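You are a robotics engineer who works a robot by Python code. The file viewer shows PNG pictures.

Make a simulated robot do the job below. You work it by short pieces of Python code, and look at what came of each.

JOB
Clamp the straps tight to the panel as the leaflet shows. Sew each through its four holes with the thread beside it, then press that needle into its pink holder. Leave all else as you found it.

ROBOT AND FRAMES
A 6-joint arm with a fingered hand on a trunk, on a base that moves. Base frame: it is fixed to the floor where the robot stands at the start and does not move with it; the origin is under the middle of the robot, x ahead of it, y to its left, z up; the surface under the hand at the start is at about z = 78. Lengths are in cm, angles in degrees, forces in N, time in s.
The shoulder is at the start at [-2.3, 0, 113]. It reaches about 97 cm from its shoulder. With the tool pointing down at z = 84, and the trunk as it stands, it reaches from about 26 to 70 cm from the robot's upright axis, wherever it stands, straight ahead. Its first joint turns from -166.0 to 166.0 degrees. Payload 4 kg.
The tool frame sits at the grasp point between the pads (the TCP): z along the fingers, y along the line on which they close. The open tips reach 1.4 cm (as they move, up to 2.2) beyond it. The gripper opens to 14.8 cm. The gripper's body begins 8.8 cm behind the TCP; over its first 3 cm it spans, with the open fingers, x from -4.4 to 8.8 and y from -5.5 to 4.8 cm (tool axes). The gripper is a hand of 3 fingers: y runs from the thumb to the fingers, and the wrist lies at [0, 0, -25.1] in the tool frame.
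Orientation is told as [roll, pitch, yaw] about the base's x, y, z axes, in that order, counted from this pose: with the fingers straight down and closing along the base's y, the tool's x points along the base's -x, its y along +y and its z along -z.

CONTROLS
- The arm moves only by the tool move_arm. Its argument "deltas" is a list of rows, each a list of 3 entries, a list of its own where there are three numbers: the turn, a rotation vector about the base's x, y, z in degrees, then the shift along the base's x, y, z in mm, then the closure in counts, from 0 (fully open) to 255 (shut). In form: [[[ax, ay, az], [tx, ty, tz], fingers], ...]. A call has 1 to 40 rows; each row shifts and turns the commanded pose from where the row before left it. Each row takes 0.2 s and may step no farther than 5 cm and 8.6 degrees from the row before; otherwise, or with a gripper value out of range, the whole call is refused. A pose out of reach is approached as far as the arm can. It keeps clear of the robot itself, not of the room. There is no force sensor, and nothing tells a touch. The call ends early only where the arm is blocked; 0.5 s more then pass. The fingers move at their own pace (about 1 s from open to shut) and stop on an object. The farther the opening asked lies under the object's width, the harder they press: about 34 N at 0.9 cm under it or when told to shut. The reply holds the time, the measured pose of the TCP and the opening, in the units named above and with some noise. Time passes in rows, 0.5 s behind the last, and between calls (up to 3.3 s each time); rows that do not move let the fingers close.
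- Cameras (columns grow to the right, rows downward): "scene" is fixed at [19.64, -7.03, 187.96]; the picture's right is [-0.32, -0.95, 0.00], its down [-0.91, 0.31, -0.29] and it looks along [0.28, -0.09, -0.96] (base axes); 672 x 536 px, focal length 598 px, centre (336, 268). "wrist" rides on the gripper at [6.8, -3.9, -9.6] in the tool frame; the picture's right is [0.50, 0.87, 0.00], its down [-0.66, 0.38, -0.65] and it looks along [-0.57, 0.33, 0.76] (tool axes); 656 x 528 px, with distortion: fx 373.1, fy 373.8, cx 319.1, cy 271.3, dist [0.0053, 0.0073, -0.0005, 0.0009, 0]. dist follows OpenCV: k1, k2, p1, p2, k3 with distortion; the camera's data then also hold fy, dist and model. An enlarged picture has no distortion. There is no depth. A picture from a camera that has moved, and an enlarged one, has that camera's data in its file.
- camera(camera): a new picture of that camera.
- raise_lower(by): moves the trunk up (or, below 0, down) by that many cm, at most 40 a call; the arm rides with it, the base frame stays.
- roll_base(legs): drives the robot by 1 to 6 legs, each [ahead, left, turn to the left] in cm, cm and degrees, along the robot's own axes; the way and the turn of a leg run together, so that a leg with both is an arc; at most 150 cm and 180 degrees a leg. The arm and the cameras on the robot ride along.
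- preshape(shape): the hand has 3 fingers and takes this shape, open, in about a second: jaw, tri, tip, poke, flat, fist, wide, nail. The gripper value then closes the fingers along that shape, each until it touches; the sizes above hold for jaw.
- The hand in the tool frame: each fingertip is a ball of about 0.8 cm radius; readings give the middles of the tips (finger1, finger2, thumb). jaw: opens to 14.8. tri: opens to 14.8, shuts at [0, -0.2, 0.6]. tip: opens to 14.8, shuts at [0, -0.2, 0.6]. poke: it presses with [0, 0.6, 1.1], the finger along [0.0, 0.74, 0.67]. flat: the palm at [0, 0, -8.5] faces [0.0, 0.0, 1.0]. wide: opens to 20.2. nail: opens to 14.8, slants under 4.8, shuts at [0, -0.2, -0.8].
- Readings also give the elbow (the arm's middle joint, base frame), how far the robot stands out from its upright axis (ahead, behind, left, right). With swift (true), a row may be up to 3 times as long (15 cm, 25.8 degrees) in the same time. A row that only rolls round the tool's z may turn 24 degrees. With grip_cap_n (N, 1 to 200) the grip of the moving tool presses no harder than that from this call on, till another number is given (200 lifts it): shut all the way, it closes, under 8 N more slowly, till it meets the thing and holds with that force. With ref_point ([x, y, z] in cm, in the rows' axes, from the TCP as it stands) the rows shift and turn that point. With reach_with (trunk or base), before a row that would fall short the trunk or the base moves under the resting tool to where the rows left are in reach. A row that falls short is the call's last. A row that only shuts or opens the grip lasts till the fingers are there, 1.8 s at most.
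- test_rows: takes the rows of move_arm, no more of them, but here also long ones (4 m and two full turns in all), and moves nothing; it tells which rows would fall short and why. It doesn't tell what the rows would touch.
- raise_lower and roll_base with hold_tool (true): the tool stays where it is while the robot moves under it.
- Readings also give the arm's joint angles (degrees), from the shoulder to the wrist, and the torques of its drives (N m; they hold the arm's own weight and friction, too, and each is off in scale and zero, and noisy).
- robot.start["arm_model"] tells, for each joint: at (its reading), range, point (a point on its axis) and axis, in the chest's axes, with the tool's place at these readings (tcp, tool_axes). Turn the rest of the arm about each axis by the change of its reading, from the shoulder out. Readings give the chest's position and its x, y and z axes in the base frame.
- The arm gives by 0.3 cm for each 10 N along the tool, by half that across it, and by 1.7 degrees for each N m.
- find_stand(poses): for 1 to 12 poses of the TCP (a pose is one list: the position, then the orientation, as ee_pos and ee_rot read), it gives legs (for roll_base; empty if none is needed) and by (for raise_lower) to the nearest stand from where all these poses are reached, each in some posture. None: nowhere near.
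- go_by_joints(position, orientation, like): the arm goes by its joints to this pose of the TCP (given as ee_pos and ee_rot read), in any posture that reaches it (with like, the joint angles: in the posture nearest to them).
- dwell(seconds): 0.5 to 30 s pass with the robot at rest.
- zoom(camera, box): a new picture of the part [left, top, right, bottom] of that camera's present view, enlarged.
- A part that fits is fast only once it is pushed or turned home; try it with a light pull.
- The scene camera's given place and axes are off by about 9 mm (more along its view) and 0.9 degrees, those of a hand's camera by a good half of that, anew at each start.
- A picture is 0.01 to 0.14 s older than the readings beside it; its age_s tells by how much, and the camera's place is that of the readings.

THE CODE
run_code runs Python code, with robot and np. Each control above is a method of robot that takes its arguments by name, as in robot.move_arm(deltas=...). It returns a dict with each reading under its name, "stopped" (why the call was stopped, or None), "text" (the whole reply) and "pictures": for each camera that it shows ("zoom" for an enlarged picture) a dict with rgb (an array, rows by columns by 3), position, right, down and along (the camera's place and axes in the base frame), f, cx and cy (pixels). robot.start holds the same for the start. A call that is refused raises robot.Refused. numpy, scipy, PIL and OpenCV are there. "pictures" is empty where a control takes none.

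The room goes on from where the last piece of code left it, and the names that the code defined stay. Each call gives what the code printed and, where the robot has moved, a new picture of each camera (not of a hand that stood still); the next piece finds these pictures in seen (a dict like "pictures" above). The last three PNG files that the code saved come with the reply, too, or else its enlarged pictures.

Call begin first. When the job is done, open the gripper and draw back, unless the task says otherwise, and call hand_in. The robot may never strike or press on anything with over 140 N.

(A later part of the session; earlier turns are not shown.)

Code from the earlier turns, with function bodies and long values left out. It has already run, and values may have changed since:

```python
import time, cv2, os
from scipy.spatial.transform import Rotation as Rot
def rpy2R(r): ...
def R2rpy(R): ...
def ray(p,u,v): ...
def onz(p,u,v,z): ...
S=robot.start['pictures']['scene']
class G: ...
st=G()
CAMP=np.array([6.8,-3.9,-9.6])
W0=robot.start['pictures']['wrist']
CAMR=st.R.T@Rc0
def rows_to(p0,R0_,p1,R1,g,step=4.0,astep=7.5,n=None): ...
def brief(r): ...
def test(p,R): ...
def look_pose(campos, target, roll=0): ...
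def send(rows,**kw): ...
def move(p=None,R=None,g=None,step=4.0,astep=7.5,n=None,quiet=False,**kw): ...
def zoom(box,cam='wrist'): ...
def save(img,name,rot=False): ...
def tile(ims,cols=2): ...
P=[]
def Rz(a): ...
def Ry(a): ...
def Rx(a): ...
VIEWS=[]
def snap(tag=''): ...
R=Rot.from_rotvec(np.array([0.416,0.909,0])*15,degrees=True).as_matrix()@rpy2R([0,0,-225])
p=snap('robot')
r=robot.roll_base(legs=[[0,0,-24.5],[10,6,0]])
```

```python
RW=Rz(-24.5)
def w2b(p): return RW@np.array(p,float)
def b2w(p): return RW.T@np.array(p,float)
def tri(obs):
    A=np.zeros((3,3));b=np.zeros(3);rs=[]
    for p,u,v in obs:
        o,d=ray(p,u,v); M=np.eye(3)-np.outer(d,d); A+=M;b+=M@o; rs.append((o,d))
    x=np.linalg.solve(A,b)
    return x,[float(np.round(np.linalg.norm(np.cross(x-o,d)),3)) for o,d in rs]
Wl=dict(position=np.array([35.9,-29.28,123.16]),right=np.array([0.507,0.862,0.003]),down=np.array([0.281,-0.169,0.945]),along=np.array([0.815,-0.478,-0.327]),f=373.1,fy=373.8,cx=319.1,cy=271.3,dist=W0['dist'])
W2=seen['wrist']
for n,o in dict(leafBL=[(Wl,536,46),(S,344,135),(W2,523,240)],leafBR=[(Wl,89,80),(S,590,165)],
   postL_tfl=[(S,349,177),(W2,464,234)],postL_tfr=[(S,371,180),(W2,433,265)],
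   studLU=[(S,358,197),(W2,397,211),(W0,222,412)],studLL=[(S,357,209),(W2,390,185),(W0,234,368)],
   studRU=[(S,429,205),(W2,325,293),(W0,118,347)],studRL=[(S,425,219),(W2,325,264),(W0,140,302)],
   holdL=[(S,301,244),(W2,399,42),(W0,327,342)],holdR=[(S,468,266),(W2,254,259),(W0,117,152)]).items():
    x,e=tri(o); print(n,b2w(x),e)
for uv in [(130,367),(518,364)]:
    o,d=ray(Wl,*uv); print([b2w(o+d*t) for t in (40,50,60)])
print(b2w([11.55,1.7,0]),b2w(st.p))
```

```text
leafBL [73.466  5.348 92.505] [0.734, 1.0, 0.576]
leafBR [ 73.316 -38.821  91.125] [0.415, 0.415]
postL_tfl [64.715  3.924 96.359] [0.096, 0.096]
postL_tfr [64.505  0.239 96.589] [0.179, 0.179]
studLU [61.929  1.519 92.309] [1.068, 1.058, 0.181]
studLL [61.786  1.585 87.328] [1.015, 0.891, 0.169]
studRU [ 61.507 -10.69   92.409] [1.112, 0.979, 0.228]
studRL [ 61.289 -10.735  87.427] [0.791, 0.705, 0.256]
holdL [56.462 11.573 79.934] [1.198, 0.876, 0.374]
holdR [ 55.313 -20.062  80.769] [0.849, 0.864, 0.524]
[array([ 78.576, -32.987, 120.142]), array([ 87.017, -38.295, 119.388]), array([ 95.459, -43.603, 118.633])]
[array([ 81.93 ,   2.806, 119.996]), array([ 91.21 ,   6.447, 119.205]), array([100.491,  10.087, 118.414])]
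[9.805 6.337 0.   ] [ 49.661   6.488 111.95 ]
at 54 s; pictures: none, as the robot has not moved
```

```python
def mv(pW=None,RWt=None,**kw):
    return move(None if pW is None else w2b(pW), None if RWt is None else RW@RWt, **kw)
def cur(): return b2w(st.p), RW.T@st.R
def mosaic(k=2,box=(0,0,656,528),cam='wrist'):
    # undistorted pinhole picture of the box at k times; returns dict like a picture
    Wd,Hd=(656,528) if cam=='wrist' else (672,536)
    l,t,r_,b=box; w=Wd/k; h=Hd/k
    nx=int(np.ceil((r_-l)/(w*0.97)-0.04)); ny=int(np.ceil((b-t)/(h*0.97)-0.04))
    xs=np.linspace(l,max(l,r_-w),nx) if nx>1 else [min(max(0,(l+r_-w)/2),Wd-w)]
    ys=np.linspace(t,max(t,b-h),ny) if ny>1 else [min(max(0,(t+b-h)/2),Hd-h)]
    zs=[zoom([x,y,x+w,y+h],cam) for y in ys for x in xs]
    f=zs[0]['f']
    x0=min(-z['cx']/z['f']*f for z in zs); y0=min(-z['cy']/z['f']*f for z in zs)
    x1=max((z['rgb'].shape[1]-z['cx'])/z['f']*f for z in zs); y1=max((z['rgb'].shape[0]-z['cy'])/z['f']*f for z in zs)
    Wo,Ho=int(round(x1-x0)),int(round(y1-y0)); out=np.zeros((Ho,Wo,3),np.uint8)
    for z in zs:
        s=f/z['f']; M=np.array([[s,0,-z['cx']*s-x0],[0,s,-z['cy']*s-y0]])
        im=cv2.warpAffine(np.ascontiguousarray(z['rgb']),M,(Wo,Ho),flags=cv2.INTER_CUBIC,borderMode=cv2.BORDER_REPLICATE)
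        m=cv2.warpAffine(np.ones(z['rgb'].shape[:2],np.uint8),M,(Wo,Ho),flags=cv2.INTER_NEAREST)>0
        out[m]=im[m]
    p={k_:zs[0][k_] for k_ in('position','right','down','along')}
    p.update(rgb=out,f=f,cx=-x0,cy=-y0); return p
def snapm(tag='',k=2,box=(0,0,656,528)):
    r=robot.dwell(seconds=0.5)
    p=mosaic(k,box)
    p['ee']=(np.array(r['ee_pos']),rpy2R(r['ee_rot'])); p['cmd']=(st.p.copy(),st.R.copy()); p['J']=r['joint angles']; p['tag']=tag; p['tips']=np.array(r['fingertips']); p['base']=r['robot x, y, heading']; p['w']=r['grip_width']
    VIEWS.append(p); st.last=r
    return p
def viewW(c,t,roll=180,go=True):
    p,R=look_pose(np.array(c,float),t,roll)
    if go: mv(p,R)
    return p,R
cands=[([42,0,118],[70,-8,97],180),([42,-15,118],[70,-10,97],150),([44,10,120],[70,-8,98],210),([45,-25,116],[70,-8,97],180),([40,-5,110],[70,-8,97],180),([48,-5,124],[68,-8,94],130),([48,-5,124],[68,-8,94],230),([50,15,116],[68,-8,95],160)]
for c,t,ro in cands:
    p,R=viewW(c,t,ro,False); print(p,R2rpy(R),R[:,2])
```

```text
[ 51.461  -2.734 110.475] [  6.811 -11.547 -46.702] [ 0.223 -0.063 -0.973]
[ 51.681 -13.471 110.414] [-17.092 -18.765   3.666] [ 0.326 -0.274 -0.905]
[ 52.298   4.433 112.669] [ 26.027   3.627 -84.412] [ 0.431  0.099 -0.897]
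[ 53.54  -19.229 109.117] [  8.739 -14.676   3.021] [ 0.242  0.165 -0.956]
[ 51.182  -6.148 104.779] [ 13.66  -22.165 -38.464] [ 0.434 -0.043 -0.9  ]
[ 54.644  -6.282 113.616] [-30.386   1.108   1.815] [-0.001 -0.506 -0.862]
[ 54.685  -5.756 113.591] [ 15.271  26.643 -75.684] [ 0.148  0.484 -0.862]
[ 55.973   7.133 108.514] [ -8.587 -17.964 -66.994] [-0.018 -0.339 -0.941]
at 54 s; pictures: none, as the robot has not moved
```

```python
CAL=[]
for c,t,ro in cands:
    viewW(c,t,ro); CAL.append(snapm('cal'))
save(tile([cv2.resize(v['rgb'][::-1,::-1],(492,396),interpolation=cv2.INTER_AREA) for v in CAL],3),'a.png')
for v in CAL:
    Rc=np.array([v['right'],v['down'],v['along']]).T
    pe,Re=v['ee']; pc,Rcm=v['cmd']
    print(Re.T@(v['position']-pe), Rot.from_matrix(CAMR.T@Re.T@Rc).as_rotvec(degrees=True),'|',Rcm.T@(v['position']-pc), Rot.from_matrix(CAMR.T@Rcm.T@Rc).as_rotvec(degrees=True),'|',pe-pc, v['rgb'].shape)
```

```text
t 58.8 pos [45.76, -24.04, 110.46] rot [6.8, -11.2, -71.2] w 14.77 J [12.7, -0.7, 0.0, 115.3, 1.4, 45.2, -56.7]  
t 63.0 pos [41.58, -34.0, 110.49] rot [-16.9, -18.5, -20.9] w 14.77 J [21.8, -0.2, 0.0, 118.1, -10.3, 32.3, -103.7]  
t 68.6 pos [49.29, -17.96, 112.53] rot [26.3, 3.9, -109.0] w 14.77 J [9.0, -7.9, 0.0, 123.4, 19.0, 33.9, -26.2]  
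t 73.7 pos [40.79, -39.81, 109.05] rot [8.7, -14.5, -21.5] w 14.77 J [39.0, 16.6, 0.0, 96.0, 24.3, 58.8, -144.3]  
t 78.3 pos [44.3, -27.08, 104.64] rot [14.0, -21.7, -63.3] w 14.77 J [20.9, 0.6, 0.0, 129.0, 26.2, 20.5, -96.3]  
t 83.4 pos [47.23, -28.64, 113.59] rot [-30.4, 1.0, -23.1] w 14.77 J [0.4, 10.5, 0.0, 99.5, -33.4, 66.9, -77.0]  
t 89.3 pos [47.31, -28.28, 113.6] rot [15.7, 27.0, -100.4] w 14.77 J [31.7, 15.1, 0.0, 94.0, 35.0, 75.8, -53.8]  
t 93.5 pos [53.97, -16.87, 108.57] rot [-8.1, -17.9, -91.6] w 14.77 J [-10.7, 15.6, 0.0, 97.0, -22.3, 66.6, -0.1]  
[ 6.984 -3.862 -9.769] [-0.026  0.034  0.087] | [ 6.738 -3.837 -9.754] [0.277 0.051 0.282] | [ 0.076 -0.192 -0.015] (1055, 1312, 3)
[ 6.892 -3.862 -9.762] [0.088 0.017 0.039] | [ 6.63  -4.044 -9.749] [ 0.285 -0.017  0.264] | [ 0.129 -0.27   0.096] (1055, 1312, 3)
[ 6.902 -3.765 -9.694] [0.107 0.212 0.193] | [ 6.566 -3.831 -9.594] [0.05  0.131 0.387] | [-0.138 -0.316 -0.139] (1055, 1312, 3)
[ 6.79  -3.772 -9.621] [0.036 0.023 0.15 ] | [ 6.722 -3.899 -9.673] [ 0.292 -0.029  0.314] | [-0.025 -0.16   0.003] (1055, 1312, 3)
[ 6.901 -3.795 -9.64 ] [ 0.057 -0.211  0.087] | [ 6.568 -3.751 -9.377] [0.194 0.057 0.476] | [ 0.296 -0.251 -0.129] (1055, 1312, 3)
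[ 6.857 -3.628 -9.562] [ 0.003 -0.067 -0.092] | [ 6.671 -3.717 -9.444] [ 0.033 -0.363  0.265] | [ 0.121 -0.253 -0.036] (1055, 1312, 3)
[ 6.911 -3.76  -9.599] [ 0.039 -0.03   0.119] | [ 6.516 -3.728 -9.747] [0.132 0.164 0.394] | [-0.045 -0.385 -0.031] (1055, 1312, 3)
[ 6.966 -3.858 -9.635] [ 0.024 -0.128  0.011] | [ 6.804 -3.836 -9.653] [-0.05   0.187  0.383] | [ 0.089 -0.129  0.056] (1055, 1312, 3)
at 95 s; pictures: scene, wrist, a.png
```

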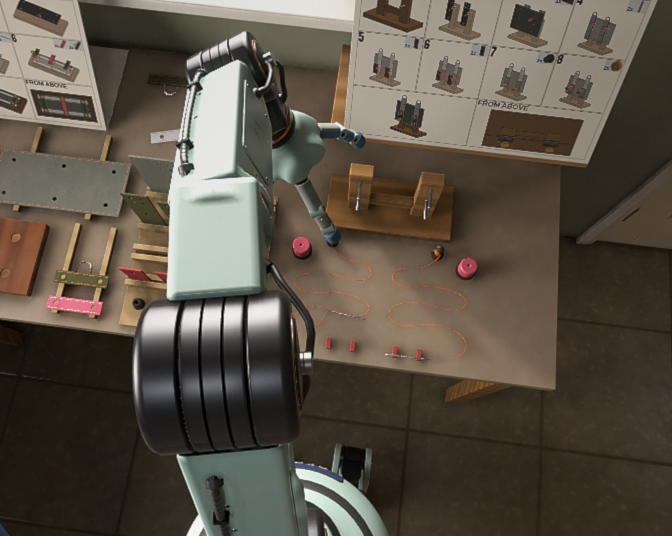

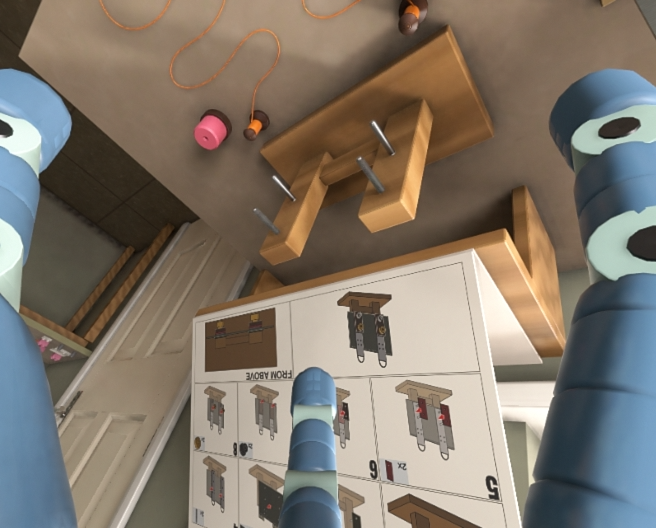

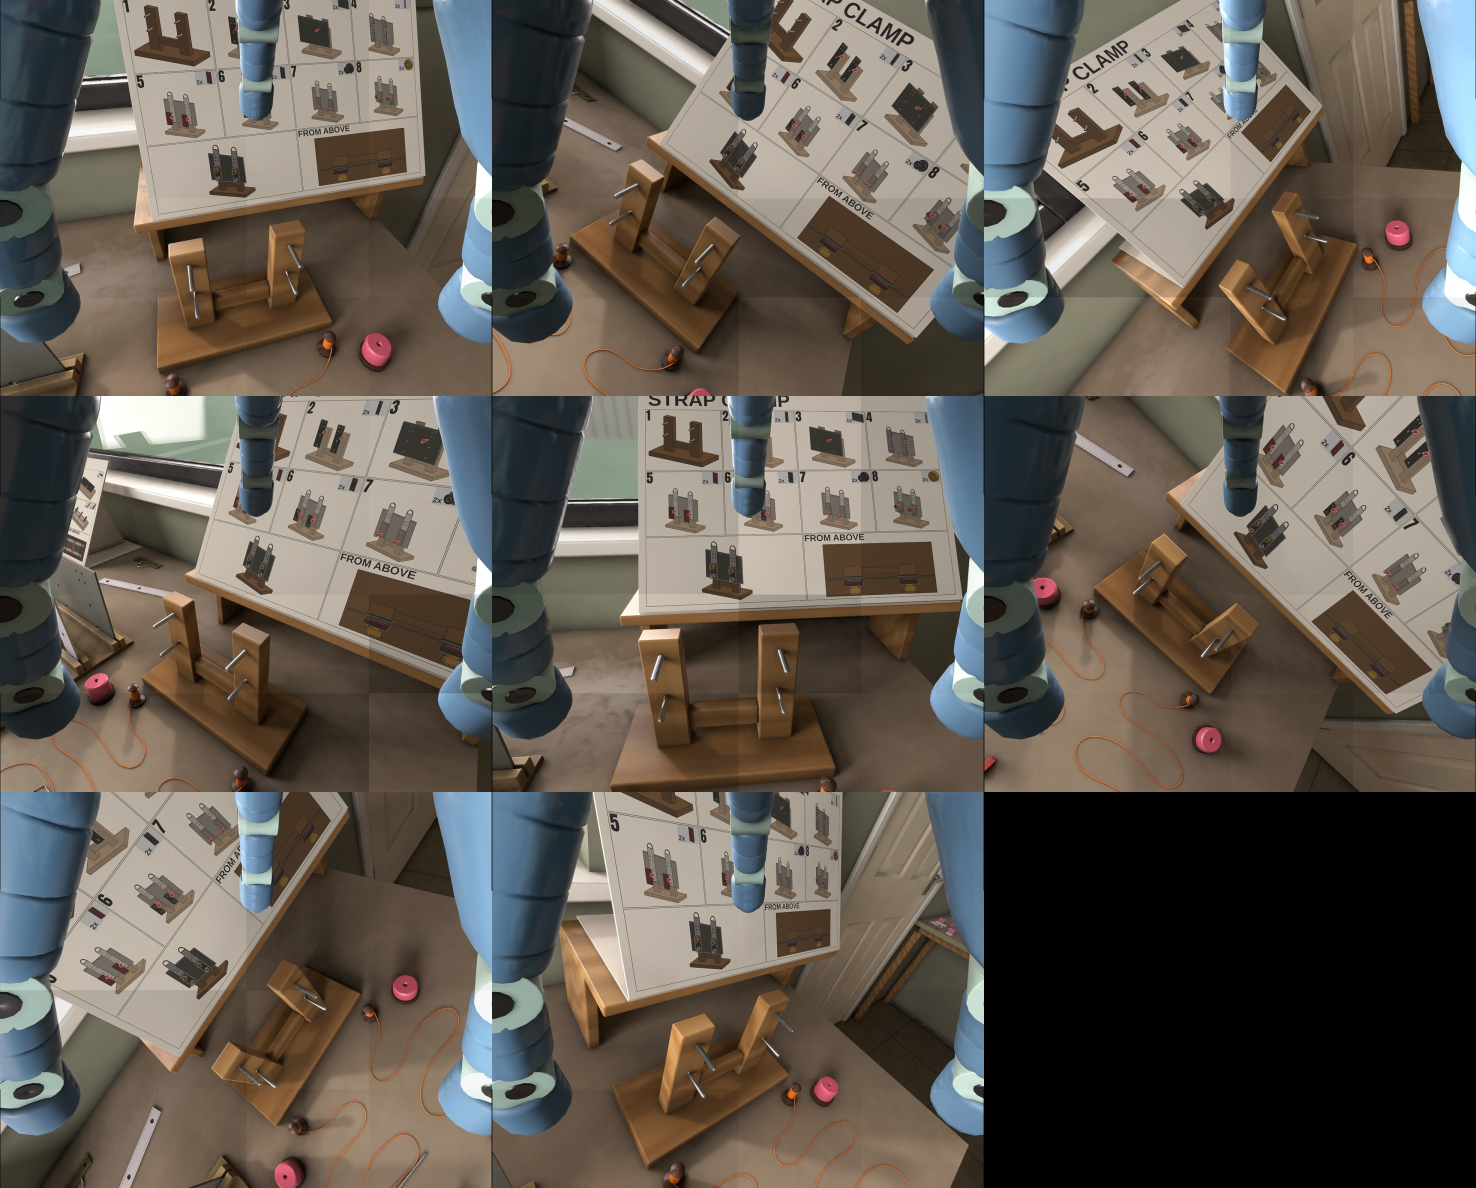

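```python
from scipy.optimize import least_squares
from scipy.sparse import lil_matrix
def RC(v):
    M=np.array([v['right'],v['down'],v['along']],float).T
    u,_,vt=np.linalg.svd(M); return u@vt
sift=cv2.SIFT_create(nfeatures=6000,contrastThreshold=0.015,enable_precise_upscale=True) if 'enable_precise_upscale' in (cv2.SIFT_create.__doc__ or '') else cv2.SIFT_create(nfeatures=6000,contrastThreshold=0.015)
print(cv2.__version__, 'enable_precise_upscale' in (cv2.SIFT_create.__doc__ or ''), os.cpu_count())
def feats(v):
    if 'kp' not in v:
        g=cv2.cvtColor(v['rgb'],cv2.COLOR_RGB2GRAY)
        kp,de=sift.detectAndCompute(g,None)
        v['kp']=np.array([k.pt for k in kp]); v['ks']=np.array([k.size for k in kp]); v['de']=np.sqrt(de/(de.sum(1,keepdims=True)+1e-6)).astype(np.float32)
    return v['kp'],v['de']
def nrm(v,uv): return (uv-np.array([v['cx'],v['cy']]))/v['f']
def match(a,b,thr=1.0):
    ka,da=feats(a); kb,db=feats(b)
    m=cv2.BFMatcher().knnMatch(da,db,k=2)
    m=[(x.queryIdx,x.trainIdx) for x,y in m if x.distance<0.75*y.distance]
    m=np.array(m)
    if len(m)<10: return np.zeros((0,2),int)
    xa=np.c_[nrm(a,ka[m[:,0]]),np.ones(len(m))]@RC(a).T; xb=np.c_[nrm(b,kb[m[:,1]]),np.ones(len(m))]@RC(b).T
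    xa/=np.linalg.norm(xa,axis=1)[:,None]; xb/=np.linalg.norm(xb,axis=1)[:,None]
    n=np.cross(xa,xb); nn=np.linalg.norm(n,axis=1); t=b['position']-a['position']
    dist=np.abs(n@t)/np.maximum(nn,1e-9); ta=(np.cross(t,xb)*n).sum(1)/np.maximum(nn,1e-9)**2
    ok=(dist<thr)&(ta>15)&(ta<70)&(np.linalg.norm(nrm(a,ka[m[:,0]])-nrm(b,kb[m[:,1]]),axis=1)>0.01)&(a['ks'][m[:,0]]<12)
    return m[ok]
def tracks(V,minlen=3):
    par={}
    def find(x):
        while par.setdefault(x,x)!=x: par[x]=par[par[x]]; x=par[x]
        return x
    for i in range(len(V)):
        for j in range(i+1,len(V)):
            for a,b in match(V[i],V[j]): par[find((i,a))]=find((j,b))
    T={}
    for x in list(par): T.setdefault(find(x),[]).append(x)
    return [t for t in T.values() if len(t)>=minlen and len({i for i,_ in t})==len(t)]
t0=time.time(); T=tracks(CAL); print(len(T),np.mean([len(t) for t in T]),time.time()-t0)
def mkobs(V,T):
    vi=np.array([i for t in T for i,k in t]); ti=np.array([n for n,t in enumerate(T) for _ in t]); xy=np.array([nrm(V[i],V[i]['kp'][k]) for t in T for i,k in t]); return vi,ti,xy
def resid(Ps,Rs,obs,ret=False,k=(1,1,0,0)):
    vi,ti,xy=obs; n=ti.max()+1
    xy=xy*np.array(k[:2])+np.array(k[2:4])
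    d=np.einsum('nij,nj->ni',Rs[vi],np.c_[xy,np.ones(len(xy))]); d/=np.linalg.norm(d,axis=1)[:,None]
    M=np.eye(3)[None]-d[:,:,None]*d[:,None,:]
    A=np.zeros((n,3,3)); b=np.zeros((n,3)); np.add.at(A,ti,M); np.add.at(b,ti,np.einsum('nij,nj->ni',M,Ps[vi]))
    X=np.linalg.solve(A,b[...,None])[...,0]
    c=np.einsum('nji,nj->ni',Rs[vi],X[ti]-Ps[vi]); e=(c[:,:2]/c[:,2:]-xy)*746
    return (e,X) if ret else e.ravel()
def poses(V,x,src):
    Ps=[];Rs=[]
    dR=Rot.from_rotvec(x[3:6],degrees=True).as_matrix()
    for v in V:
        if src=='cam': p,R=v['position'],RC(v)
        else: pe,Re=v[src]; p,R=pe+Re@CAMP,Re@CAMR
        Ps.append(p+R@x[:3]); Rs.append(R@dR)
    return np.array(Ps),np.array(Rs)
u,_,vt=np.linalg.svd(CAMR); CAMR=u@vt
obs=mkobs(CAL,T)
for src in('cam','ee','cmd'):
    s=least_squares(lambda x:resid(*poses(CAL,x,src),obs),np.zeros(6),loss='soft_l1',f_scale=0.7)
    print(src,s.x,np.median(np.abs(s.fun)))
```

```text
4.12.0 True 2
389 4.249357326478149 7.382134437561035
cam [ 0.142 -0.024 -0.363 -0.215 -0.073 -0.314] 0.5091431669366164
ee [ 0.086 -0.007  0.411 -0.232  0.172 -0.703] 0.8448595154227914
cmd [ 0.674  0.277 -0.101  0.14  -0.729  1.142] 0.930538767803585
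at 95 s; pictures: none, as the robot has not moved
```

```python
def fit(V,obs,src='cam',sp=0.05,sr=0.05,intr=False,sig=0.3):
    n=len(V)
    def f(x):
        Ps,Rs=poses(V,x,src); d=x[10:].reshape(n,6)
        Ps=Ps+d[:,:3]; Rs=np.array([Rot.from_rotvec(dd[3:],degrees=True).as_matrix()@R for dd,R in zip(d,Rs)])
        k=(1+x[6]*.01,1+x[7]*.01,x[8]*.01,x[9]*.01)
        e=resid(Ps,Rs,obs,k=k)/sig
        e=np.sign(e)*np.sqrt(2*(np.sqrt(1+e*e)-1)+1e-12)
        return np.r_[e,(d/np.array([sp]*3+[sr]*3)).ravel(),x[6:10]/(1 if intr else 1e-4),x[:3]/0.5,x[3:6]/0.5]
    s=least_squares(f,np.zeros(10+6*n))
    x=s.x; Ps,Rs=poses(V,x,src); d=x[10:].reshape(n,6)
    Ps=Ps+d[:,:3]; Rs=np.array([Rot.from_rotvec(dd[3:],degrees=True).as_matrix()@R for dd,R in zip(d,Rs)])
    e,X=resid(Ps,Rs,obs,True,k=(1+x[6]*.01,1+x[7]*.01,x[8]*.01,x[9]*.01))
    cov=np.linalg.inv(s.jac.T@s.jac)
    print(src,x[:10],'sd',np.sqrt(np.diag(cov))[:10],'med',np.median(np.abs(e)),'cost',s.cost); print(d)
    return x,Ps,Rs,X,e
for src in('cam','ee'):
    out=fit(CAL,obs,src,0.1,0.1)
out=fit(CAL,obs,'cam',0.1,0.1,True)
```

```text
cam [ 0.265  0.019  0.001 -0.192 -0.228 -0.2   -0.     0.     0.    -0.   ] sd [0.06  0.07  0.361 0.056 0.067 0.097 0.    0.    0.    0.   ] med 0.13084623171469792 cost 29862.43563643495
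[[ 0.026 -0.005 -0.057  0.016 -0.01  -0.06 ]
 [ 0.02   0.028 -0.07   0.034 -0.072 -0.005]
 [ 0.009  0.056  0.006 -0.026  0.101  0.017]
 [-0.088 -0.066  0.022 -0.034  0.006  0.07 ]
 [ 0.027 -0.008  0.099  0.017  0.042  0.01 ]
 [ 0.013  0.036  0.029  0.033 -0.008 -0.077]
 [ 0.028  0.013 -0.045 -0.036  0.009  0.072]
 [-0.036 -0.054  0.015  0.002 -0.071 -0.01 ]]
ee [ 0.403  0.064  0.229 -0.125 -0.294 -0.035 -0.     0.     0.    -0.   ] sd [0.061 0.072 0.361 0.056 0.067 0.097 0.    0.    0.    0.   ] med 0.1294946781392447 cost 29866.535754894514
[[-0.084  0.049  0.025  0.008 -0.075 -0.033]
 [-0.049  0.     0.029  0.037 -0.004  0.02 ]
 [ 0.064  0.017  0.04   0.026 -0.093  0.109]
 [-0.017 -0.084 -0.01   0.055 -0.019  0.05 ]
 [ 0.001 -0.012  0.083 -0.045  0.096 -0.182]
 [ 0.073  0.053 -0.112 -0.022  0.019  0.061]
 [ 0.093  0.02  -0.058 -0.025 -0.016  0.013]
 [-0.081 -0.042  0.003 -0.039  0.059 -0.055]]
cam [ 0.341  0.084 -0.696 -0.88  -0.225 -0.005 -4.808 -4.851 -0.263 -0.65 ] sd [0.062 0.073 0.369 0.063 0.068 0.097 0.113 0.116 0.05  0.065] med 0.23674127765845862 cost 29143.418274878197
[[-0.014  0.092 -0.037 -0.049  0.001 -0.19 ]
 [-0.091  0.052 -0.089  0.082 -0.241  0.088]
 [-0.041  0.147 -0.046 -0.176  0.017 -0.001]
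 [-0.001 -0.046 -0.038  0.299 -0.143  0.426]
 [-0.004  0.112  0.027 -0.182 -0.241 -0.103]
 [ 0.134  0.019  0.174 -0.101  0.43  -0.294]
 [ 0.094 -0.072  0.068  0.379  0.037  0.323]
 [-0.076 -0.305 -0.059 -0.243  0.124 -0.206]]
at 95 s; pictures: none, as the robot has not moved
```

```python
e=out[4]
c2=[([44,-16,120],[80,-16,106],180),([57,-16,116],[80,-16,106],180),([57,-4,112],[80,-4,102],180),([57,-28,112],[80,-28,102],180),([44,-32,118],[80,-32,104],180),([30,-16,122],[80,-16,103],180),([44,4,118],[80,4,104],180)]
for c,t,ro in c2:
    p,R=viewW(c,t,ro,False); print(p,R2rpy(R),R[:,2])
move(g=255,n=1)
for c,t,ro in c2:
    viewW(c,t,ro); CAL.append(snapm('cal'))
save(tile([cv2.resize(v['rgb'][::-1,::-1],(492,396),interpolation=cv2.INTER_AREA) for v in CAL[8:]],3),'a.png')
print(st.last['fingertips'])
```

```text
[ 55.422 -16.029 115.19 ] [ 14.887 -23.905 -33.234] [ 0.468  0.    -0.884]
[ 68.225 -16.029 110.745] [ 13.558 -22.019 -32.715] [ 0.433  0.    -0.901]
[ 68.225  -4.029 106.745] [ 13.558 -22.019 -32.715] [ 0.433  0.    -0.901]
[ 68.225 -28.029 106.745] [ 13.558 -22.019 -32.715] [ 0.433  0.    -0.901]
[ 55.422 -32.029 113.19 ] [ 14.887 -23.905 -33.234] [ 0.468  0.    -0.884]
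[ 41.459 -16.029 117.278] [ 15.154 -24.276 -33.343] [ 0.475  0.    -0.88 ]
[ 55.422   3.971 113.19 ] [ 14.887 -23.905 -33.234] [ 0.468  0.    -0.884]
t 103.9 pos [53.98, -16.85, 108.57] rot [-8.1, -17.8, -91.6] w 5.15 J [-10.7, 15.6, 0.0, 97.0, -22.3, 66.6, -0.2]  
t 105.9 pos [43.47, -37.51, 115.03] rot [15.0, -23.8, -57.8] w 1.72 J [34.9, 3.5, 0.0, 107.1, 28.8, 43.1, -110.8]  
t 109.6 pos [55.5, -43.15, 110.53] rot [13.5, -21.6, -57.0] w 0.01 J [26.0, 23.2, 0.0, 83.9, 19.6, 44.7, -95.9]  
t 113.5 pos [60.39, -32.28, 106.32] rot [13.5, -21.7, -57.3] w 0.01 J [13.1, 19.7, 0.0, 96.2, 12.8, 32.7, -81.3]  
t 117.9 pos [50.3, -53.97, 106.49] rot [13.7, -21.5, -57.0] w 0.01 J [36.6, 35.2, 0.0, 71.3, 25.2, 49.3, -108.5]  
t 122.3 pos [37.33, -52.18, 113.04] rot [14.8, -23.5, -57.8] w 0.01 J [49.4, 20.7, 0.0, 87.3, 33.1, 52.4, -124.6]  
t 126.6 pos [31.01, -32.18, 117.44] rot [15.6, -24.2, -57.9] w 0.01 J [51.0, -12.3, 0.0, 122.6, 35.6, 51.3, -128.6]  
t 129.9 pos [34.63, -29.77, 116.73] rot [15.2, -23.9, -57.7] w 0.01 J [42.4, -13.8, 0.0, 124.3, 32.5, 46.6, -119.7]  
[[0.49, 0.15, 0.58], [-0.37, 0.29, 0.59], [0.01, -0.59, 0.55]]
at 131 s; pictures: scene, wrist, a.png
```

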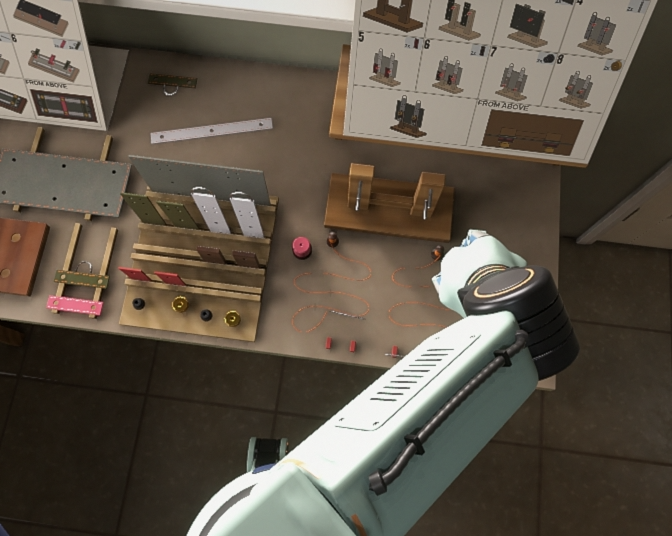

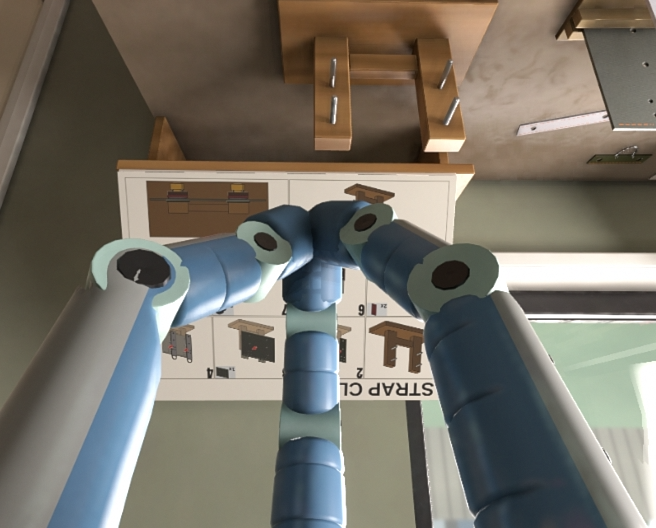

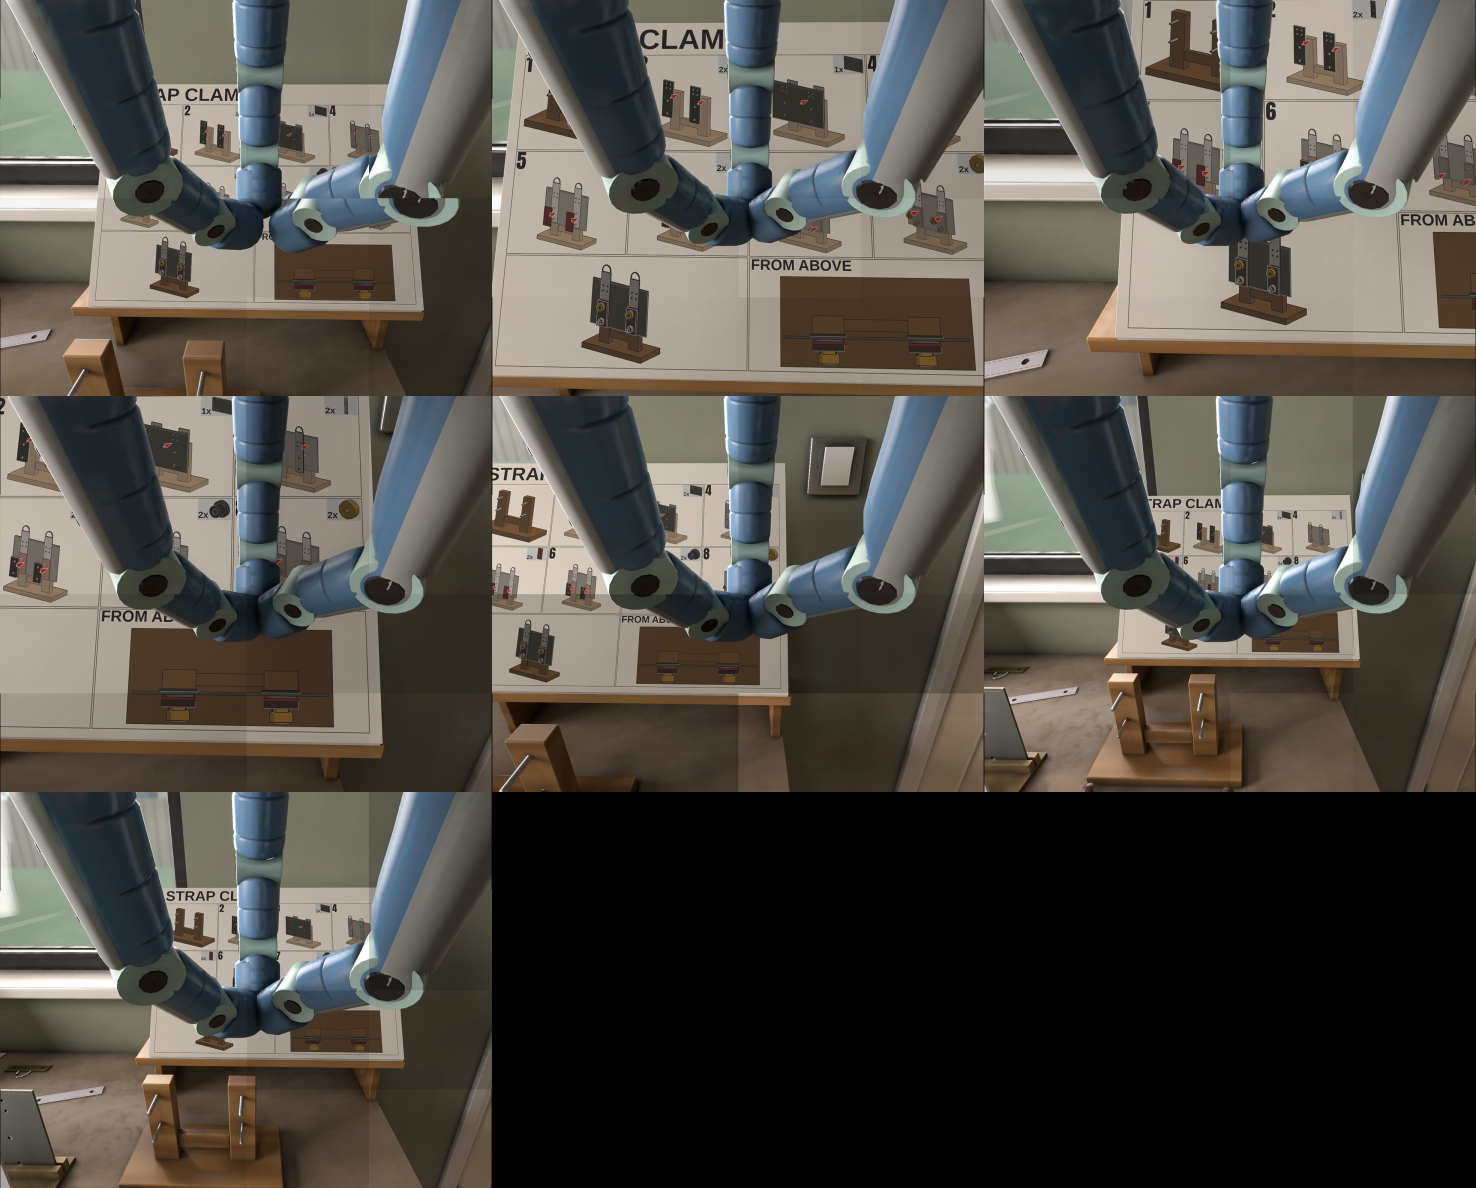

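```python
tp,tR=st.p.copy(),st.R.copy()
r=robot.move_arm(deltas=[[[0,0,0],[0,0,0],255]]); print(r['text'])
st.p=np.array(r['ee_pos'],float); st.R=rpy2R(r['ee_rot'])
test(tp,tR)
```

```text
t: 135.1
ee_pos: [34.63, -29.76, 116.74]
ee_rot: [15.3, -23.9, -57.6]
grip_width: 0.01
shape: jaw
fingertips: [[0.49, 0.15, 0.58], [-0.37, 0.29, 0.59], [0.01, -0.59, 0.55]]
joint angles: [42.5, -13.7, 0.0, 124.3, 32.7, 46.7, -119.9]
joint torques: [-0.28, -6.84, -1.01, -5.09, 0.31, -0.32, -0.12]
elbow: [11.5, 5.23, 150.42]
joints allow a turn about the tool's z of: [290.0, -50.0]
trunk travel left (down, up): [-27.9, 3.8]
robot x, y, heading: [11.58, 1.7, -24.0]
stands out: [36.8, 27.5, 35.7, 26.0]
chest position: [6.56, 3.69, 113.38]
chest axes: [[0.9068, -0.4018, -0.1275], [0.4051, 0.9143, 0.0], [0.1165, -0.0516, 0.9918]]
would fall short: row 1, 2, 3, 4, 5, 6, 7, 8, 9, 10 (row 1: the arm would meet the robot's body; short by 2.2 cm and 0.0 degrees; another posture of the arm reaches the last pose; with reach_with the robot looks for a place from which the rows are in reach)
fingertips at the last pose, as now bent (base frame): [[52.4, -19.0, 112.1], [52.9, -19.6, 112.5], [52.0, -19.8, 112.2]]
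at 135 s; pictures: scene, wrist
```

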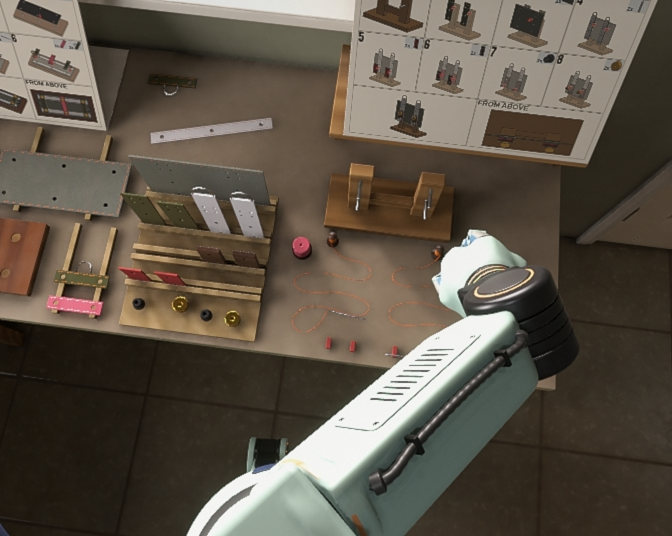

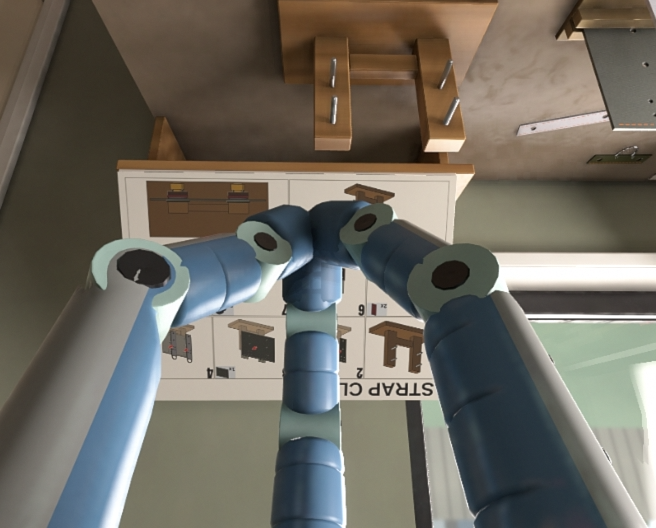

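```python
def sync(r=None):
    r=r or robot.dwell(seconds=0.5); st.last=r
    st.p=np.array(r['ee_pos'],float); st.R=rpy2R(r['ee_rot'])
def send(rows,check=True,**kw):
    r=None
    for i in range(0,len(rows),40):
        ch=rows[i:i+40]
        if check and max(np.linalg.norm(np.sum([c[1] for c in ch],0))/10,np.linalg.norm(np.sum([c[0] for c in ch],0))/3)>1.0:
            t=robot.test_rows(deltas=ch)['text']
            if 'every row is in reach' not in t: raise RuntimeError(t)
        r=robot.move_arm(deltas=ch,**kw)
        for rv,d,g in ch:
            st.R=Rot.from_rotvec(rv,degrees=True).as_matrix()@st.R; st.p=st.p+np.array(d)/10; st.g=g
        st.last=r; st.text=r['text']
        dev=np.linalg.norm(np.array(r['ee_pos'])-st.p)
        if r['stopped'] or dev>1.5 or 'short' in r['text']:
            print('STOPPED/SHORT:',r['stopped'],dev); print(r['text']); sync(r)
            raise RuntimeError('stopped')
    return r
def brief(r):
    print('t',r['t'],'W',b2w(r['ee_pos']).round(2),R2rpy(RW.T@rpy2R(r['ee_rot'])).round(1),'w',r['grip_width'],'J',[round(j) for i,j in enumerate(r['joint angles']) if i!=2])
t0=time.time(); T=tracks(CAL); print(len(T),np.mean([len(t) for t in T]),time.time()-t0)
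obs=mkobs(CAL,T)
def prune(obs,e,thr):
    vi,ti,xy=obs; bad=np.unique(ti[np.linalg.norm(e,axis=1)>thr]); k=~np.isin(ti,bad)
    _,t2=np.unique(ti[k],return_inverse=True); return vi[k],t2,xy[k]
Ps,Rs=poses(CAL,np.array([0.265,0.019,0,-0.192,-0.228,-0.2]),'cam')
e,X=resid(Ps,Rs,obs,True); obs=prune(obs,e,8); print(len(obs[0]))
out=fit(CAL,obs,'cam',0.05,0.05)
obs=prune(obs,out[4],1.0); print(len(obs[0]),np.bincount(obs[0]))
out=fit(CAL,obs,'cam',0.05,0.05)
print(time.time()-t0)
```

```text
597 4.668341708542713 10.992771625518799
2031
cam [ 0.282  0.033  0.599 -0.164 -0.228 -0.145 -0.     0.     0.    -0.   ] sd [0.029 0.034 0.056 0.027 0.03  0.039 0.    0.    0.    0.   ] med 0.12481660243842518 cost 1869.0696493861774
[[-0.001 -0.018 -0.072  0.031 -0.008 -0.033]
 [ 0.031  0.052 -0.078  0.028 -0.054 -0.018]
 [ 0.016  0.036 -0.05   0.004  0.112  0.026]
 [-0.104 -0.015 -0.044 -0.114 -0.043 -0.049]
 [-0.063 -0.013  0.047  0.001 -0.01   0.059]
 [ 0.035 -0.004  0.065  0.063 -0.037 -0.051]
 [ 0.047  0.014 -0.02  -0.03   0.008  0.053]
 [-0.004 -0.043  0.019 -0.003 -0.072 -0.006]
 [ 0.088 -0.008 -0.002 -0.039 -0.001  0.005]
 [-0.033  0.01   0.038  0.148  0.051 -0.048]
 [-0.004  0.035 -0.025 -0.023  0.001  0.074]
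 [-0.058 -0.043 -0.019  0.    -0.093 -0.022]
 [ 0.022  0.014  0.128  0.051 -0.003 -0.092]
 [-0.002 -0.065 -0.011 -0.092  0.015  0.054]
 [ 0.031  0.048  0.024  0.021  0.085  0.081]]
1698 [157 162 118 110 180 125  95  72 108 128  74  78 106  94  91]
cam [ 0.277  0.031  0.592 -0.165 -0.226 -0.141 -0.     0.     0.    -0.   ] sd [0.03  0.034 0.056 0.028 0.03  0.04  0.    0.    0.    0.   ] med 0.10102526284672297 cost 644.7417316660236
[[ 0.002 -0.014 -0.065  0.03   0.005 -0.041]
 [ 0.024  0.045 -0.075  0.034 -0.05  -0.006]
 [ 0.012  0.034 -0.039  0.013  0.118  0.028]
 [-0.099 -0.012 -0.037 -0.105 -0.033 -0.053]
 [-0.072 -0.021  0.046 -0.006 -0.008  0.074]
 [ 0.036  0.007  0.065  0.063 -0.034 -0.07 ]
 [ 0.05   0.012 -0.021 -0.028  0.005  0.045]
 [-0.012 -0.041  0.024  0.    -0.07   0.002]
 [ 0.097 -0.015  0.007 -0.031  0.011  0.005]
 [-0.031  0.01   0.038  0.146  0.052 -0.054]
 [ 0.001  0.034 -0.024 -0.025  0.003  0.072]
 [-0.055 -0.045 -0.014  0.005 -0.081 -0.021]
 [ 0.026  0.013  0.109  0.037 -0.027 -0.088]
 [-0.001 -0.062 -0.016 -0.095  0.009  0.051]
 [ 0.024  0.054  0.002  0.005  0.064  0.082]]
16.004276037216187
at 135 s; pictures: none, as the robot has not moved
```

```python
HX=out[0][:6].copy(); PsB,RsB,XB=out[1],out[2],out[3]
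off=np.array([v['ee'][1].T@(v['position']-v['ee'][0]) for v in CAL]); offb=np.array([v['position']-v['ee'][0]-v['ee'][1]@CAMP for v in CAL])
rot=np.array([Rot.from_matrix(CAMR.T@v['ee'][1].T@RC(v)).as_rotvec(degrees=True) for v in CAL])
print(off.mean(0),off.std(0),offb.mean(0),offb.std(0),rot.mean(0),rot.std(0))
# exact nominal axes: camera at azimuth -30 deg
CAMR2=CAMR@Rot.from_rotvec(rot.mean(0),degrees=True).as_matrix(); print(CAMR2)
CAMP2=off.mean(0)
dR=Rot.from_rotvec(HX[3:],degrees=True).as_matrix()
CP=CAMP2+CAMR2@HX[:3]; CR=CAMR2@dR   # true camera in tool frame
print(CP,CR)
E1=[];E2=[];E3=[]
for v,P_,R_ in zip(CAL,PsB,RsB):
    Rt=R_@CR.T; pt=P_-Rt@CP
    Rc=RC(v)@CAMR2.T; pc=v['position']-Rc@CAMP2
    f=lambda p,R:np.r_[b2w(p-pt),b2w(Rot.from_matrix(R@Rt.T).as_rotvec(degrees=True))]
    E1.append(f(pc,Rc));E2.append(f(*v['ee']));E3.append(f(*v['cmd']))
E1,E2,E3=map(np.array,(E1,E2,E3))
print(E1.std(0),E2.std(0),((E1+E2)/2).std(0),E3[:-1].std(0),E3[:-1].mean(0))
print(E3[:-1])
```

```text
[ 6.888 -3.805 -9.647] [0.059 0.077 0.07 ] [0.021 0.124 0.031] [0.071 0.059 0.089] [ 0.011 -0.008  0.067] [0.063 0.114 0.096]
[[ 0.5   -0.656 -0.566]
 [ 0.866  0.378  0.327]
 [-0.    -0.654  0.757]]
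[ 6.671 -3.36  -9.22 ] [[ 0.5   -0.653 -0.57 ]
 [ 0.866  0.38   0.325]
 [ 0.004 -0.656  0.755]]
[0.04  0.044 0.047 0.054 0.055 0.054] [0.058 0.056 0.042 0.062 0.046 0.08 ] [0.037 0.04  0.024 0.037 0.034 0.04 ] [0.115 0.109 0.136 0.143 0.225 0.136] [-0.126  0.189  0.098 -0.198 -0.113  0.088]
[[-0.028  0.114 -0.016 -0.299 -0.214  0.119]
 [-0.183  0.165 -0.133 -0.082 -0.21   0.24 ]
 [-0.038  0.256  0.123 -0.223  0.112  0.04 ]
 [-0.063  0.179  0.031  0.076 -0.268  0.202]
 [-0.309  0.169  0.099 -0.415 -0.132  0.028]
 [-0.278  0.053  0.129  0.059  0.247  0.371]
 [-0.201  0.286  0.075 -0.311  0.112  0.113]
 [-0.052  0.092 -0.059 -0.267  0.354  0.017]
 [ 0.133  0.091  0.206 -0.102 -0.123  0.204]
 [-0.167  0.201  0.187 -0.209 -0.326 -0.025]
 [-0.168  0.374  0.33  -0.206 -0.279 -0.03 ]
 [-0.02   0.199  0.289 -0.23  -0.272 -0.02 ]
 [-0.193  0.05   0.21  -0.157 -0.452  0.156]
 [-0.199  0.423 -0.097 -0.408 -0.135 -0.183]]
at 135 s; pictures: none, as the robot has not moved
```

```python
def toolest(pic,r):
    Rc=RC(pic)@CAMR2.T; pc=pic['position']-Rc@CAMP2
    pe,Re=np.array(r['ee_pos']),rpy2R(r['ee_rot'])
    Rm=Rot.from_matrix(np.array([Rc,Re])).mean(weights=[0.58,0.42]).as_matrix()
    pm=0.58*(pic['position']-Rm@CAMP2)+0.42*pe
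    return b2w(pm),RW.T@Rm
def setpose(p,pt,Rt):
    p['tp'],p['tR']=pt,Rt; Rc=Rt@CR; s=-1 if p.get('flip') else 1
    p['position']=pt+Rt@CP; p['right']=s*Rc[:,0]; p['down']=s*Rc[:,1]; p['along']=Rc[:,2]
def fixpic(p,pt,Rt,flip=True):
    q=dict(rgb=p['rgb'],f=p['f'],cx=p['cx'],cy=p['cy'],flip=flip)
    if flip:
        h,w=p['rgb'].shape[:2]; q['rgb']=np.ascontiguousarray(p['rgb'][::-1,::-1]); q['cx']=w-1-p['cx']; q['cy']=h-1-p['cy']
    setpose(q,pt,Rt); return q
def now():
    r=robot.dwell(seconds=0.5); st.last=r
    pic=robot.camera(camera='wrist')['pictures']['wrist']
    st.tp,st.tR=toolest(pic,r); st.tips=np.array(r['fingertips']); return st.tp,st.tR
def proj(p,X):
    c=(np.array(X,float)-p['position'])@np.array([p['right'],p['down'],p['along']]).T
    return c[...,:2]/c[...,2:]*p['f']+np.array([p['cx'],p['cy']])
def rawuv(X):
    c=(st.tR@CR).T@(np.array(X,float)-st.tp-st.tR@CP); return c[:2]/c[2]*373.4+np.array([319.1,271.3])
def zat(X,k=6,flip=True):
    u,v=rawuv(X); w,h=656/k,528/k
    l=min(max(0,u-w/2),656-w); t=min(max(0,v-h/2),528-h)
    q=fixpic(zoom([l,t,l+w,t+h]),st.tp,st.tR,flip); q['tips']=st.tips; return q
def full(k=1,flip=True,box=(0,0,656,528)):
    q=fixpic(mosaic(k,box) if k>1 else zoom([0,0,656,528]),st.tp,st.tR,flip); q['tips']=st.tips; return q
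def draw(p,marks=(),lines=(),gain=None,ticks=True,scale=1):
    im=p['rgb'].astype(np.float32)
    if gain: im=255*(im/255)**(1/gain)
    im=np.ascontiguousarray(im.clip(0,255).astype(np.uint8))
    if scale!=1: im=cv2.resize(im,None,fx=scale,fy=scale,interpolation=cv2.INTER_CUBIC)
    S_=lambda uv:tuple(int(round(((c+0.5)*scale-0.5)*8)) for c in np.clip(uv,-3000,4000))
    for X in marks:
        uv=proj(p,X)
        for d in((1,0),(0,1)):
            d=np.array(d)*5/scale; cv2.line(im,S_(uv-d),S_(uv+d),(0,255,0),1,cv2.LINE_AA,3)
    for L in lines:
        uv=proj(p,np.array(L))
        for a,b in zip(uv[:-1],uv[1:]): cv2.line(im,S_(a),S_(b),(0,255,255),1,cv2.LINE_AA,3)
    if ticks:
        h,w=p['rgb'].shape[:2]
        for x in range(0,w,100): cv2.line(im,(int(x*scale),0),(int(x*scale),8),(255,255,0),1); cv2.putText(im,str(x),(int(x*scale)+2,18),0,0.35,(255,255,0),1)
        for y in range(100,h,100): cv2.line(im,(0,int(y*scale)),(8,int(y*scale)),(255,255,0),1); cv2.putText(im,str(y),(10,int(y*scale)+4),0,0.35,(255,255,0),1)
    return im
def show(ps,name='a.png',cols=2,**kw):
    if isinstance(ps,dict): ps=[ps]
    save(tile([draw(p,**kw) for p in ps],min(cols,len(ps))),name)
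def grip(g,**kw):
    r=send([[[0,0,0],[0,0,0],int(g)]],**kw); return r
grip(0); 
STUD0=dict(LU=[61.5,1.6,92.6],LL=[61.5,1.6,87.6],RU=[61.3,-10.7,92.6],RL=[61.3,-10.7,87.6])
JV=[]
mv([52,-14,112],rpy2R([10,-15,-33]))
for c,t,ro in [([46,-4.5,108],[63,-4.5,90],180),([52,-22,108],[63,-6,90],180),([52,13,109],[63,-3,90],180)]:
    viewW(c,t,ro); now(); JV.append({n:zat(np.array(x)+[1,0,0],6) for n,x in STUD0.items()}); JV[-1]['full']=full(2)
for i,n in enumerate('abc'): show([JV[i][k] for k in('LU','RU','LL','RL')],n+'.png')
```

```text
t 141.3 W [ 52.1  -14.07 112.15] [  9.9 -15.  -33.2] w 14.69 J [32, 4, 109, 18, 47, -99]
t 142.9 W [54.42 -4.26 98.46] [  1.1  -2.2 -30.3] w 14.69 J [14, 19, 108, 3, 43, -75]
t 148.3 W [ 57.36 -14.7   99.  ] [ 3.1 -5.7 25.2] w 14.69 J [27, 27, 94, 12, 52, -149]
t 155.2 W [57.16  6.23 99.75] [  2.6  -4.2 -86.2] w 14.69 J [-2, 19, 105, -6, 46, 2]
at 157 s; pictures: scene, wrist, a.png, b.png, c.png
```

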